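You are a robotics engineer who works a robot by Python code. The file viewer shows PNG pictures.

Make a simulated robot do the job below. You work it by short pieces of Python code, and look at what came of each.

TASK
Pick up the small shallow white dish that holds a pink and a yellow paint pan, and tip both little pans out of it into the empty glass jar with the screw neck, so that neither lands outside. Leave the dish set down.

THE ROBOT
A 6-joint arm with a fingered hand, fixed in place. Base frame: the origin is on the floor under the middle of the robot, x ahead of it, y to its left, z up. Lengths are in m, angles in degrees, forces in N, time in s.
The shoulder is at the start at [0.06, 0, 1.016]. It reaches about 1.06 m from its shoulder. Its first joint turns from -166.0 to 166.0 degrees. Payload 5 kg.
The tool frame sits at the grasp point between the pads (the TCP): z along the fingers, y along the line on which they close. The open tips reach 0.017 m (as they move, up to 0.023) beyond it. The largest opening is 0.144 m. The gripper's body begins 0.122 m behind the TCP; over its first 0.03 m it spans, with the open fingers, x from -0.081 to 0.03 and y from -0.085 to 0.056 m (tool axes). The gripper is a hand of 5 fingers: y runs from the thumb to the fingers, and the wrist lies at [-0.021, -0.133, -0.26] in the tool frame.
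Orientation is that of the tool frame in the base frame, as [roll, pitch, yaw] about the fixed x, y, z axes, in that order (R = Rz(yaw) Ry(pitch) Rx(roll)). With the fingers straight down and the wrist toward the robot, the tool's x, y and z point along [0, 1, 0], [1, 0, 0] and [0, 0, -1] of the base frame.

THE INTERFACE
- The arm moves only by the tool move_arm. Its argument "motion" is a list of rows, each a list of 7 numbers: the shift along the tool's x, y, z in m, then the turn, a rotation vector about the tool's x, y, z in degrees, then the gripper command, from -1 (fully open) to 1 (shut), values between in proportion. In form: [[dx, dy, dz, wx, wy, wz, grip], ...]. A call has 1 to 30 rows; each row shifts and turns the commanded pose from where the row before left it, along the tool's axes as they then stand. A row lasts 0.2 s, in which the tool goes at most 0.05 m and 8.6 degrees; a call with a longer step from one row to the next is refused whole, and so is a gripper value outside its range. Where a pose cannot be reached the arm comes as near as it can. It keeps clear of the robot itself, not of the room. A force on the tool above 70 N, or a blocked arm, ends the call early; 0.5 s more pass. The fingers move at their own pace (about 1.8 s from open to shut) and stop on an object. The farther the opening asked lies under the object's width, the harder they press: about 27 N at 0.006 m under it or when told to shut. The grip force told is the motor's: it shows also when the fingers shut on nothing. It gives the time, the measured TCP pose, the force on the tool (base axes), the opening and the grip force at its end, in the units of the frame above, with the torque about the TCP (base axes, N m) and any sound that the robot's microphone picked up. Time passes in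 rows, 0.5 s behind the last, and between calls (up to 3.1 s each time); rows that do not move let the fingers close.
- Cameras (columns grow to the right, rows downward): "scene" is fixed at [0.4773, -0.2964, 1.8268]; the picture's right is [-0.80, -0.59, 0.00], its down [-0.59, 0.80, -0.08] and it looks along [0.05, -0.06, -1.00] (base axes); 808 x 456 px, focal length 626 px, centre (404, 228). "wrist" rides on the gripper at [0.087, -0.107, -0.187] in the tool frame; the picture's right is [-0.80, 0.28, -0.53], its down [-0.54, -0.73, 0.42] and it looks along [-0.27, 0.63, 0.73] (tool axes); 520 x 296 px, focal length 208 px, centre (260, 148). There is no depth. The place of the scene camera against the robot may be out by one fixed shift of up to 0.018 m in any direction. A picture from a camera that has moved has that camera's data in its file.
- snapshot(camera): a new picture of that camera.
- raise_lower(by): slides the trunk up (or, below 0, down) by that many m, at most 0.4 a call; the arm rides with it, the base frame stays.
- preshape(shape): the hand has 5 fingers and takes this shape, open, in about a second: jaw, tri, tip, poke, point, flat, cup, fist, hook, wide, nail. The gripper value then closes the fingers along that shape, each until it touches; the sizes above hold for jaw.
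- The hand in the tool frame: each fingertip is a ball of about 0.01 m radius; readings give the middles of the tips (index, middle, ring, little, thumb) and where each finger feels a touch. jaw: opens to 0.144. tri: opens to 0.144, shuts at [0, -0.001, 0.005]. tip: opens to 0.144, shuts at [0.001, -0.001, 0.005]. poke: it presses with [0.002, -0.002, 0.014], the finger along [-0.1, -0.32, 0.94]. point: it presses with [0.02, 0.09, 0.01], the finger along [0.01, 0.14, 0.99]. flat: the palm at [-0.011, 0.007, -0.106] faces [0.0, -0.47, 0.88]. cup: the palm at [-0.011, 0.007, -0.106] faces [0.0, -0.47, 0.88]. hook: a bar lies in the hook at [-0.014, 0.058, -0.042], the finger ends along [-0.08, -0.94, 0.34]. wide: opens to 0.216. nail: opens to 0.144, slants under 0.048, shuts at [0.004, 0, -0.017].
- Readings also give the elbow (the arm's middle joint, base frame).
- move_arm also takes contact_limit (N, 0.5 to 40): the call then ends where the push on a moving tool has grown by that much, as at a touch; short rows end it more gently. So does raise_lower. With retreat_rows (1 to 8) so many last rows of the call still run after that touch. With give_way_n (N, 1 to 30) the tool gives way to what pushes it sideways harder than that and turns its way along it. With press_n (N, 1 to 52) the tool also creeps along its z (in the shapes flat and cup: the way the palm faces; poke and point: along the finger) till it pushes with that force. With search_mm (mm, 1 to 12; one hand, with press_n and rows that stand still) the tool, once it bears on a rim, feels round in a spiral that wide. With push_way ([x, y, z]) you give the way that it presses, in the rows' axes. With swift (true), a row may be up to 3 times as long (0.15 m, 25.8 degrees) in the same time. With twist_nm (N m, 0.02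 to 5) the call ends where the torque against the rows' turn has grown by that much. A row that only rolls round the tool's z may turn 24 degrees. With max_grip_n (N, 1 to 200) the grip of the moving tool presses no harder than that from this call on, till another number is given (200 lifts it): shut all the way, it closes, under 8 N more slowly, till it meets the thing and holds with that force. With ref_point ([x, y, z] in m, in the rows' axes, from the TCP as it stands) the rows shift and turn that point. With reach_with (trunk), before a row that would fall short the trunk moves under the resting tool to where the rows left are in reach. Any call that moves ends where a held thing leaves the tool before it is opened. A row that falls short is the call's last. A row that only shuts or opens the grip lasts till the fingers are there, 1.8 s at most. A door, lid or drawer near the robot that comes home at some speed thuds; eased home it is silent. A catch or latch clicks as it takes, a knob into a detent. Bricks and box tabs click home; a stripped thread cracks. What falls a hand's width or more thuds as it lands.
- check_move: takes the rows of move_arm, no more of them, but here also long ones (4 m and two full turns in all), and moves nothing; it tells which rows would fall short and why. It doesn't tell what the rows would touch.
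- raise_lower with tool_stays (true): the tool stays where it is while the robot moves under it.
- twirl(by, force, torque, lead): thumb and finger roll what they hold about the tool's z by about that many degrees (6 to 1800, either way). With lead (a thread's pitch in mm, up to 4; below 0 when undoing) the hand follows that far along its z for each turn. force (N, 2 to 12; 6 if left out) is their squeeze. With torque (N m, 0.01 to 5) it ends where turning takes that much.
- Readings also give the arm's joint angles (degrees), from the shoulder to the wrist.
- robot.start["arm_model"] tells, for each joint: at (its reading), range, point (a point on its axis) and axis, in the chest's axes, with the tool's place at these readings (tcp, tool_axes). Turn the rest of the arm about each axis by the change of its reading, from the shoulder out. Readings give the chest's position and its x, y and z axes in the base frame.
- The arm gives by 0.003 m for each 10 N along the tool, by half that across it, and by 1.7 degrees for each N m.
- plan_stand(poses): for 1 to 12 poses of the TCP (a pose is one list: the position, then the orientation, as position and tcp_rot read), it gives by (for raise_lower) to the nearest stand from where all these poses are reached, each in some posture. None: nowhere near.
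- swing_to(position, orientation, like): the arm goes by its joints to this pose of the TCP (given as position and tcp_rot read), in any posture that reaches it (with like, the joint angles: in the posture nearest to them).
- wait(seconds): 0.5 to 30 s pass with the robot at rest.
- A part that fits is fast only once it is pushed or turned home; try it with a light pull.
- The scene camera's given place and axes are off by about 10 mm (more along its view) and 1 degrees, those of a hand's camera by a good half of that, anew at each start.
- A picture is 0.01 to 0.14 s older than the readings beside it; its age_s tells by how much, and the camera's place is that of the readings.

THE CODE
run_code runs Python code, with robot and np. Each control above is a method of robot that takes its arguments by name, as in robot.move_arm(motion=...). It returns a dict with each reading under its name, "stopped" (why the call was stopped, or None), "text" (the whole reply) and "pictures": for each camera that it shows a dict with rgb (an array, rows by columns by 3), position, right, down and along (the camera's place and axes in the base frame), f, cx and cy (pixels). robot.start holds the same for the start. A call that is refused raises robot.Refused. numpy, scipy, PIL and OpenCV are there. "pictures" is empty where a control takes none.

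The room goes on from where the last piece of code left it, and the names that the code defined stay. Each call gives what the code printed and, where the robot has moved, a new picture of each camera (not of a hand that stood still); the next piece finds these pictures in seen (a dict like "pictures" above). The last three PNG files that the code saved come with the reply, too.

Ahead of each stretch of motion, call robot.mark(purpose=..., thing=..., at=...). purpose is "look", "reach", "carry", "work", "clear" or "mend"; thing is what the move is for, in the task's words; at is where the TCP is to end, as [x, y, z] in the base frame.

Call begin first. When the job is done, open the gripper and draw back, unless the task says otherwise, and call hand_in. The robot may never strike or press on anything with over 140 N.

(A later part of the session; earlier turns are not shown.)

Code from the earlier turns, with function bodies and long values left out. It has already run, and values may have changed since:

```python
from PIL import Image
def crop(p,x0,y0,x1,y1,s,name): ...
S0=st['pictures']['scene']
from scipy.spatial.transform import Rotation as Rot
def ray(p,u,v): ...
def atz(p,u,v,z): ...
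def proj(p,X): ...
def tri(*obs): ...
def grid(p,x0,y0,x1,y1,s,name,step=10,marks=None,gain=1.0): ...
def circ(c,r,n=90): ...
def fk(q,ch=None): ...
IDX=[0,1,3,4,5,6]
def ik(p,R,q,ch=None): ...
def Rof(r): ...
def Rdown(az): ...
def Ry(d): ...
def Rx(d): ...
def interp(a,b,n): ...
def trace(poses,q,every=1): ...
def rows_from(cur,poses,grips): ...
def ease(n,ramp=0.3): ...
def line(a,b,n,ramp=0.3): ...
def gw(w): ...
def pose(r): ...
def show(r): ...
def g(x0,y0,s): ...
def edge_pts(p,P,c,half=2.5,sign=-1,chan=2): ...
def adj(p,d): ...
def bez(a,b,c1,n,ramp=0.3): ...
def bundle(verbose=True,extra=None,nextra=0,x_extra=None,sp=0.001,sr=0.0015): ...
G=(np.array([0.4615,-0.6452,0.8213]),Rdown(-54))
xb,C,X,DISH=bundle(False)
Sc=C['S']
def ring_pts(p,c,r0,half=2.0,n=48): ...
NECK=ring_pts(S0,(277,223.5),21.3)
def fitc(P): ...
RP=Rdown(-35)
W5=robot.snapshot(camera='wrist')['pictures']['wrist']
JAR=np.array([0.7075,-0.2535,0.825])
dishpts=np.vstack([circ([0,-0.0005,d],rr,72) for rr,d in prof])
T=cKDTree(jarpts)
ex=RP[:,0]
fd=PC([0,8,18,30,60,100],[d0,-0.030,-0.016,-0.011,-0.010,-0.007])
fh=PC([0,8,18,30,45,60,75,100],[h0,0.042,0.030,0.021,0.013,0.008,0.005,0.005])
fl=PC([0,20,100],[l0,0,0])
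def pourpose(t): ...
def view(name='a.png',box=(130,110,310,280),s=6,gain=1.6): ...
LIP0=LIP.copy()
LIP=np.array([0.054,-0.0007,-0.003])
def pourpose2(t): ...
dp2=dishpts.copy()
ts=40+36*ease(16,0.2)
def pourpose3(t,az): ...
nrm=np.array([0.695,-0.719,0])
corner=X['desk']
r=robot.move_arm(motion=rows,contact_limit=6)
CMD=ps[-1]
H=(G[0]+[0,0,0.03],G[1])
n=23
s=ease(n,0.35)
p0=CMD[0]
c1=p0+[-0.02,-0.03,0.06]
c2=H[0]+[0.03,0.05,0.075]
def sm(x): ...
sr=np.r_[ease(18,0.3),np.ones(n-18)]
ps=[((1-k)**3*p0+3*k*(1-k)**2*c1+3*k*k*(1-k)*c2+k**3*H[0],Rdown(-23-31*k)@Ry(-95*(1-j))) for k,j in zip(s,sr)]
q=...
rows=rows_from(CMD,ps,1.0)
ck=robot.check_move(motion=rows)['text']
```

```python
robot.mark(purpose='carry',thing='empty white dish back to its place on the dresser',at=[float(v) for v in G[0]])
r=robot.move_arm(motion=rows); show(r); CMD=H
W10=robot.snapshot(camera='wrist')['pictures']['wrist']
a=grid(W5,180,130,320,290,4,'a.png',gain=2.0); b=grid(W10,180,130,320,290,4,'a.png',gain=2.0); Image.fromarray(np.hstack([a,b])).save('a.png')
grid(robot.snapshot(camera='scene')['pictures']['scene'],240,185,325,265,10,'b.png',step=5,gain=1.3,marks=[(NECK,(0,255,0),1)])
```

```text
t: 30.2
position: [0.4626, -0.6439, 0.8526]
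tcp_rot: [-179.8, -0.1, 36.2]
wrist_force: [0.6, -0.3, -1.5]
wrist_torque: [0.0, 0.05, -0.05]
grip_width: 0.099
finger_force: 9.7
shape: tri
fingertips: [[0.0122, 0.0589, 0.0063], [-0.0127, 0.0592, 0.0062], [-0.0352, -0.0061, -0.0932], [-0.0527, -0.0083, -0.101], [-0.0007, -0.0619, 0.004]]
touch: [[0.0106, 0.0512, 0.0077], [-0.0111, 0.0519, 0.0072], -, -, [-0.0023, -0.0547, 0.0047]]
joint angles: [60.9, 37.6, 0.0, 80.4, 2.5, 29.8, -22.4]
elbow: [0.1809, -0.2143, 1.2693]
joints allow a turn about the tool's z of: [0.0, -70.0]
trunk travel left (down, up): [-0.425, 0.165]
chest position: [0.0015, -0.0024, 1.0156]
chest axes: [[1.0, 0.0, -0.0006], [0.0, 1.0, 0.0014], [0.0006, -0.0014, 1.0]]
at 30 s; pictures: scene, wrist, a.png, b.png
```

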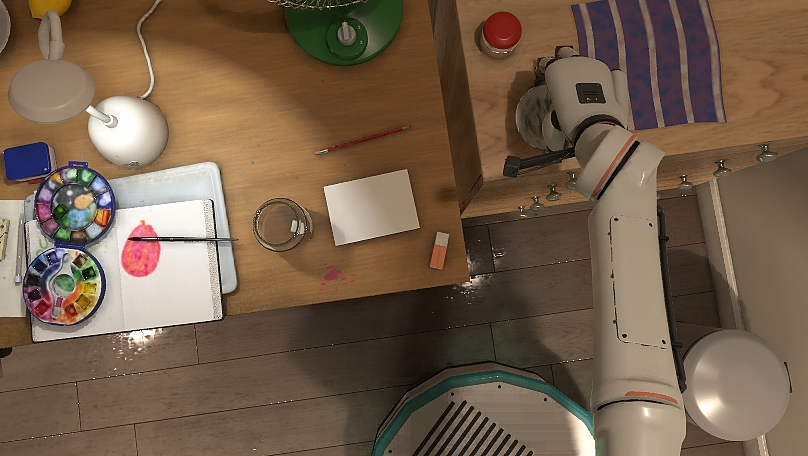

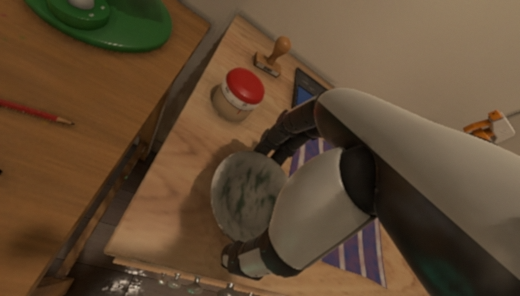

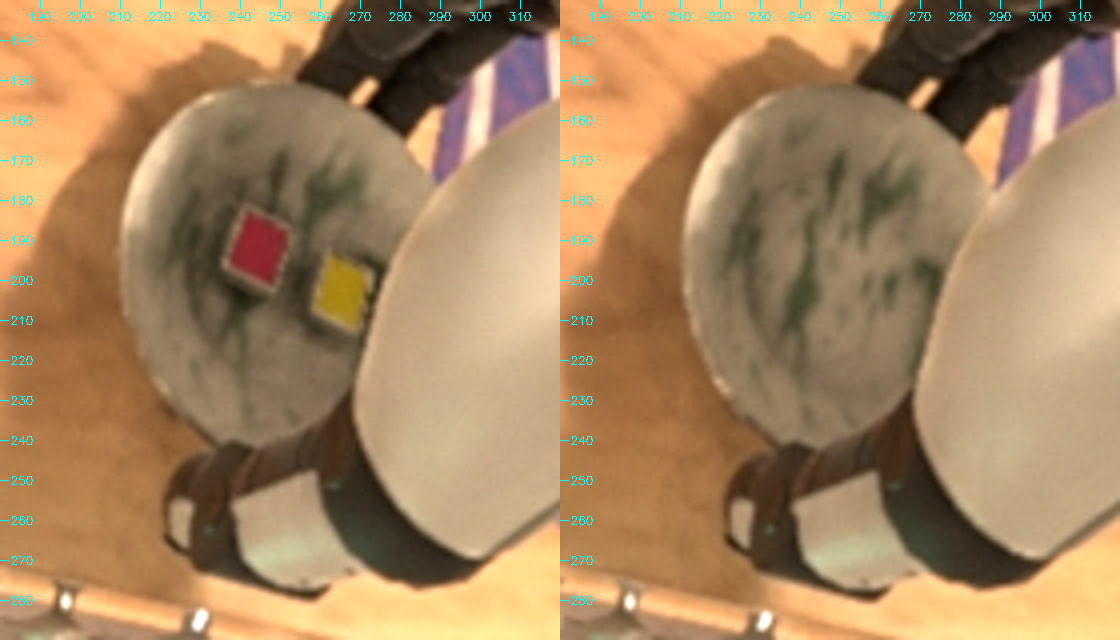

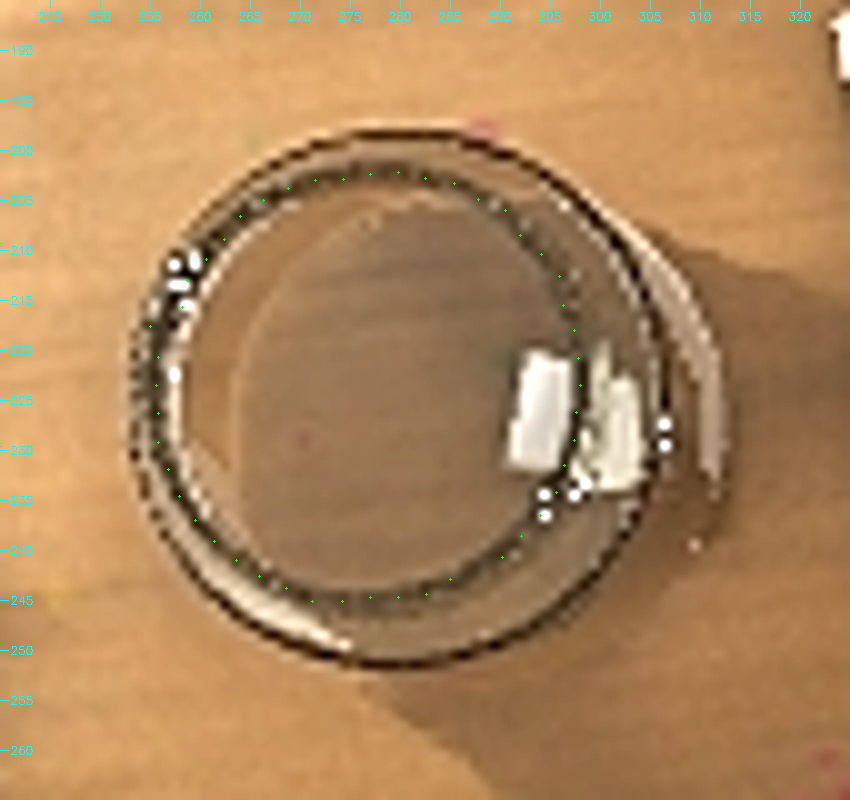

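```python
Gd=(G[0]+[0,0,-0.001],G[1])
dz=np.cumsum([0.004,0.005,0.005,0.005,0.004,0.003,0.002,0.0015,0.0015])
ps=[(H[0]-[0,0,d],H[1]) for d in dz]
r=robot.move_arm(motion=rows_from(CMD,ps,1.0),contact_limit=3); show(r); CMD=ps[-1]; print(r['stopped'],CMD[0])
```

```text
t: 32.4
position: [0.4615, -0.6438, 0.823]
tcp_rot: [-179.9, 0.0, 36.2]
wrist_force: [-0.5, -1.4, 1.0]
wrist_torque: [-0.02, -0.02, -0.02]
grip_width: 0.0987
finger_force: 10.0
shape: tri
fingertips: [[0.0122, 0.0589, 0.0063], [-0.0128, 0.0595, 0.0051], [-0.0352, -0.0061, -0.0932], [-0.0527, -0.0083, -0.101], [-0.0007, -0.0619, 0.004]]
touch: [[0.009, 0.0506, 0.0056], [-0.0103, 0.0525, 0.0063], -, -, [-0.0018, -0.0544, 0.0038]]
joint angles: [60.9, 39.8, 0.0, 81.4, 4.8, 26.0, -22.9]
elbow: [0.1855, -0.2242, 1.2646]
joints allow a turn about the tool's z of: [0.0, 0.0]
trunk travel left (down, up): [-0.425, 0.165]
chest position: [0.0014, -0.0024, 1.0157]
chest axes: [[1.0, 0.0, -0.0006], [0.0, 1.0, 0.0014], [0.0006, -0.0014, 1.0]]
None [ 0.4615 -0.6452  0.8203]
at 32 s; pictures: scene, wrist
```

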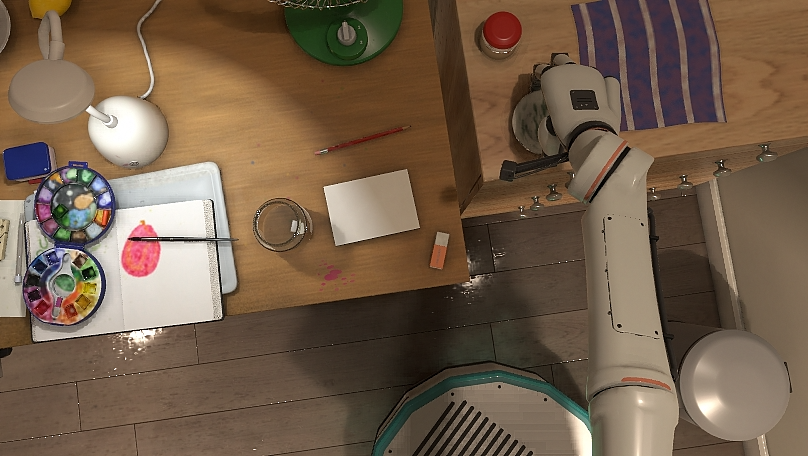

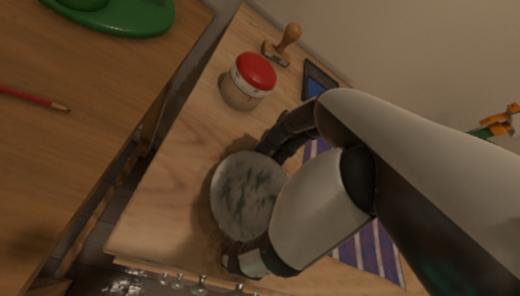

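```python
END=(np.array([0.37,-0.53,0.99]),Rdown(-50))
robot.mark(purpose='clear',thing='small shallow white dish',at=[float(v) for v in END[0]])
p0=CMD[0]; c1=p0+[0,0,0.09]; c2=p0+[-0.01,0.013,0.14]
rv=Rot.from_matrix(CMD[1].T@END[1]).as_rotvec()
ps=[((1-k)**3*p0+3*k*(1-k)**2*c1+3*k*k*(1-k)*c2+k**3*END[0],CMD[1]@Rot.from_rotvec(rv*k*k).as_matrix()) for k in ease(10,0.4)]
rows=[[0,0,0,0,0,0,-1.0]]+rows_from(CMD,ps,-1.0); print(np.abs(np.array(rows)).max(0))
r=robot.move_arm(motion=rows); show(r); CMD=END
SF=robot.snapshot(camera='scene')['pictures']['scene']; WF=robot.snapshot(camera='wrist')['pictures']['wrist']
d=np.abs(SF['rgb'].astype(int)-S0['rgb'].astype(int)).max(2)
Image.fromarray(np.clip(d*4,0,255).astype(np.uint8)).resize((1616,912)).save('a.png')
grid(WF,0,0,330,296,3.5,'b.png',gain=1.3,step=50)
```

```text
[0.0006 0.0342 0.0302 0.     0.     0.8393 1.    ]
t: 36.5
position: [0.37, -0.5295, 0.9924]
tcp_rot: [-179.8, -0.2, 39.9]
wrist_force: [0.2, -0.6, 0.2]
wrist_torque: [0.0, -0.03, 0.01]
grip_width: 0.1425
finger_force: 0.1
shape: tri
fingertips: [[0.0122, 0.0822, 0.0038], [-0.0125, 0.0808, 0.0063], [-0.0349, -0.0105, -0.079], [-0.0523, -0.0122, -0.0885], [-0.0002, -0.0828, 0.0031]]
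joint angles: [64.7, 8.2, 0.0, 102.4, 5.5, 40.1, -35.2]
elbow: [0.0977, -0.0816, 1.3615]
joints allow a turn about the tool's z of: [140.0, -100.0]
trunk travel left (down, up): [-0.425, 0.165]
chest position: [0.001, -0.0019, 1.0157]
chest axes: [[1.0, 0.0, -0.0002], [0.0, 1.0, 0.0009], [0.0002, -0.0009, 1.0]]
at 36 s; pictures: scene, wrist, a.png, b.png
```

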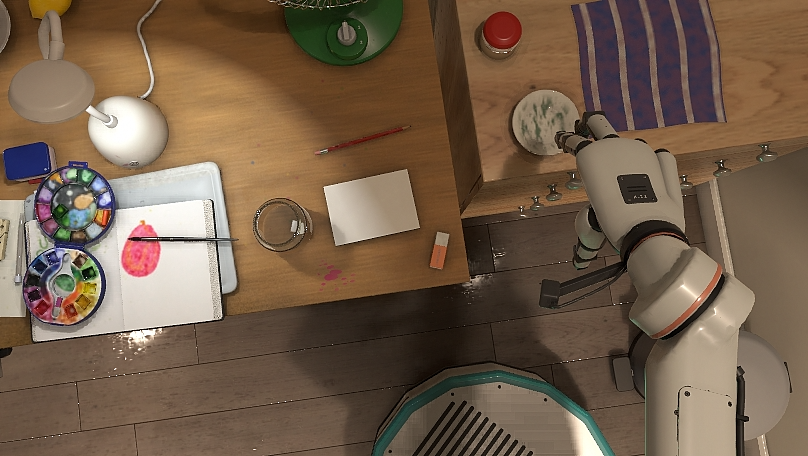

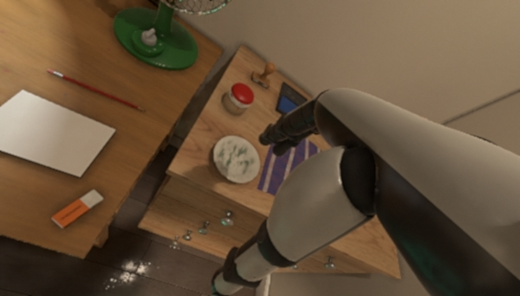

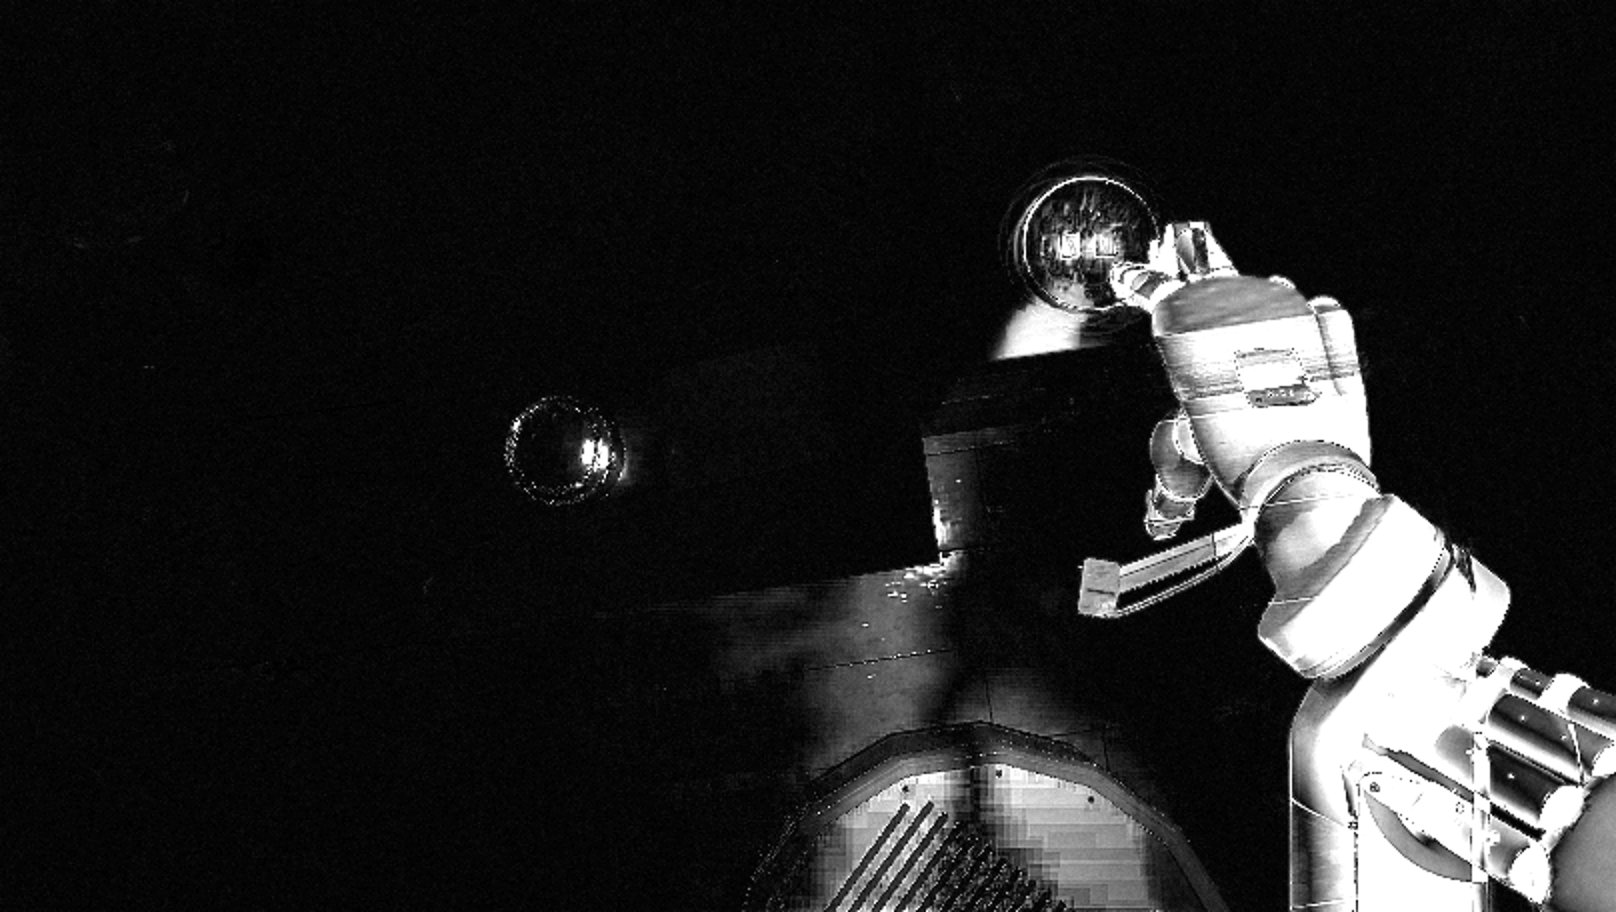

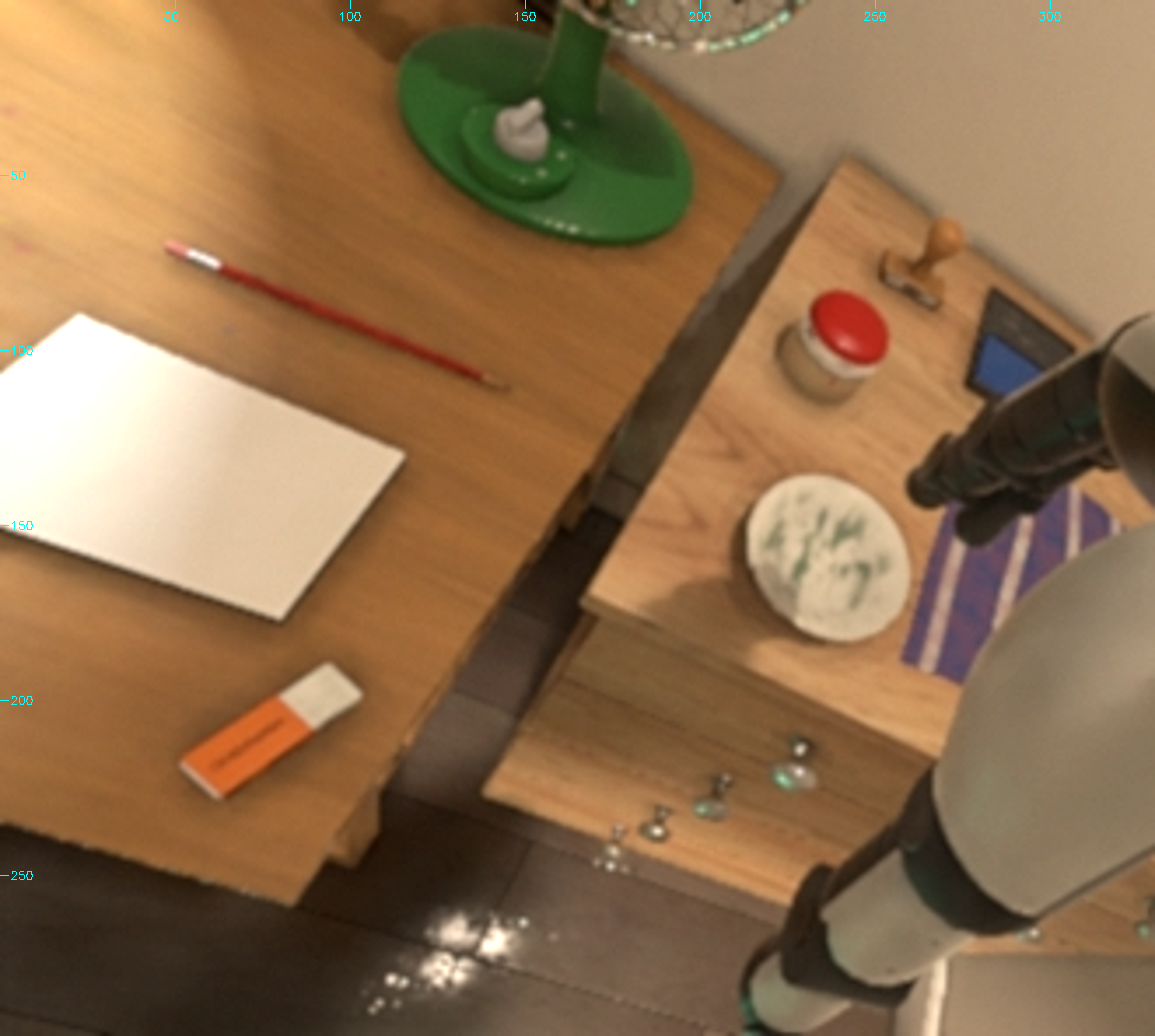

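Request:
hand_in()

```text
Handed in.
```

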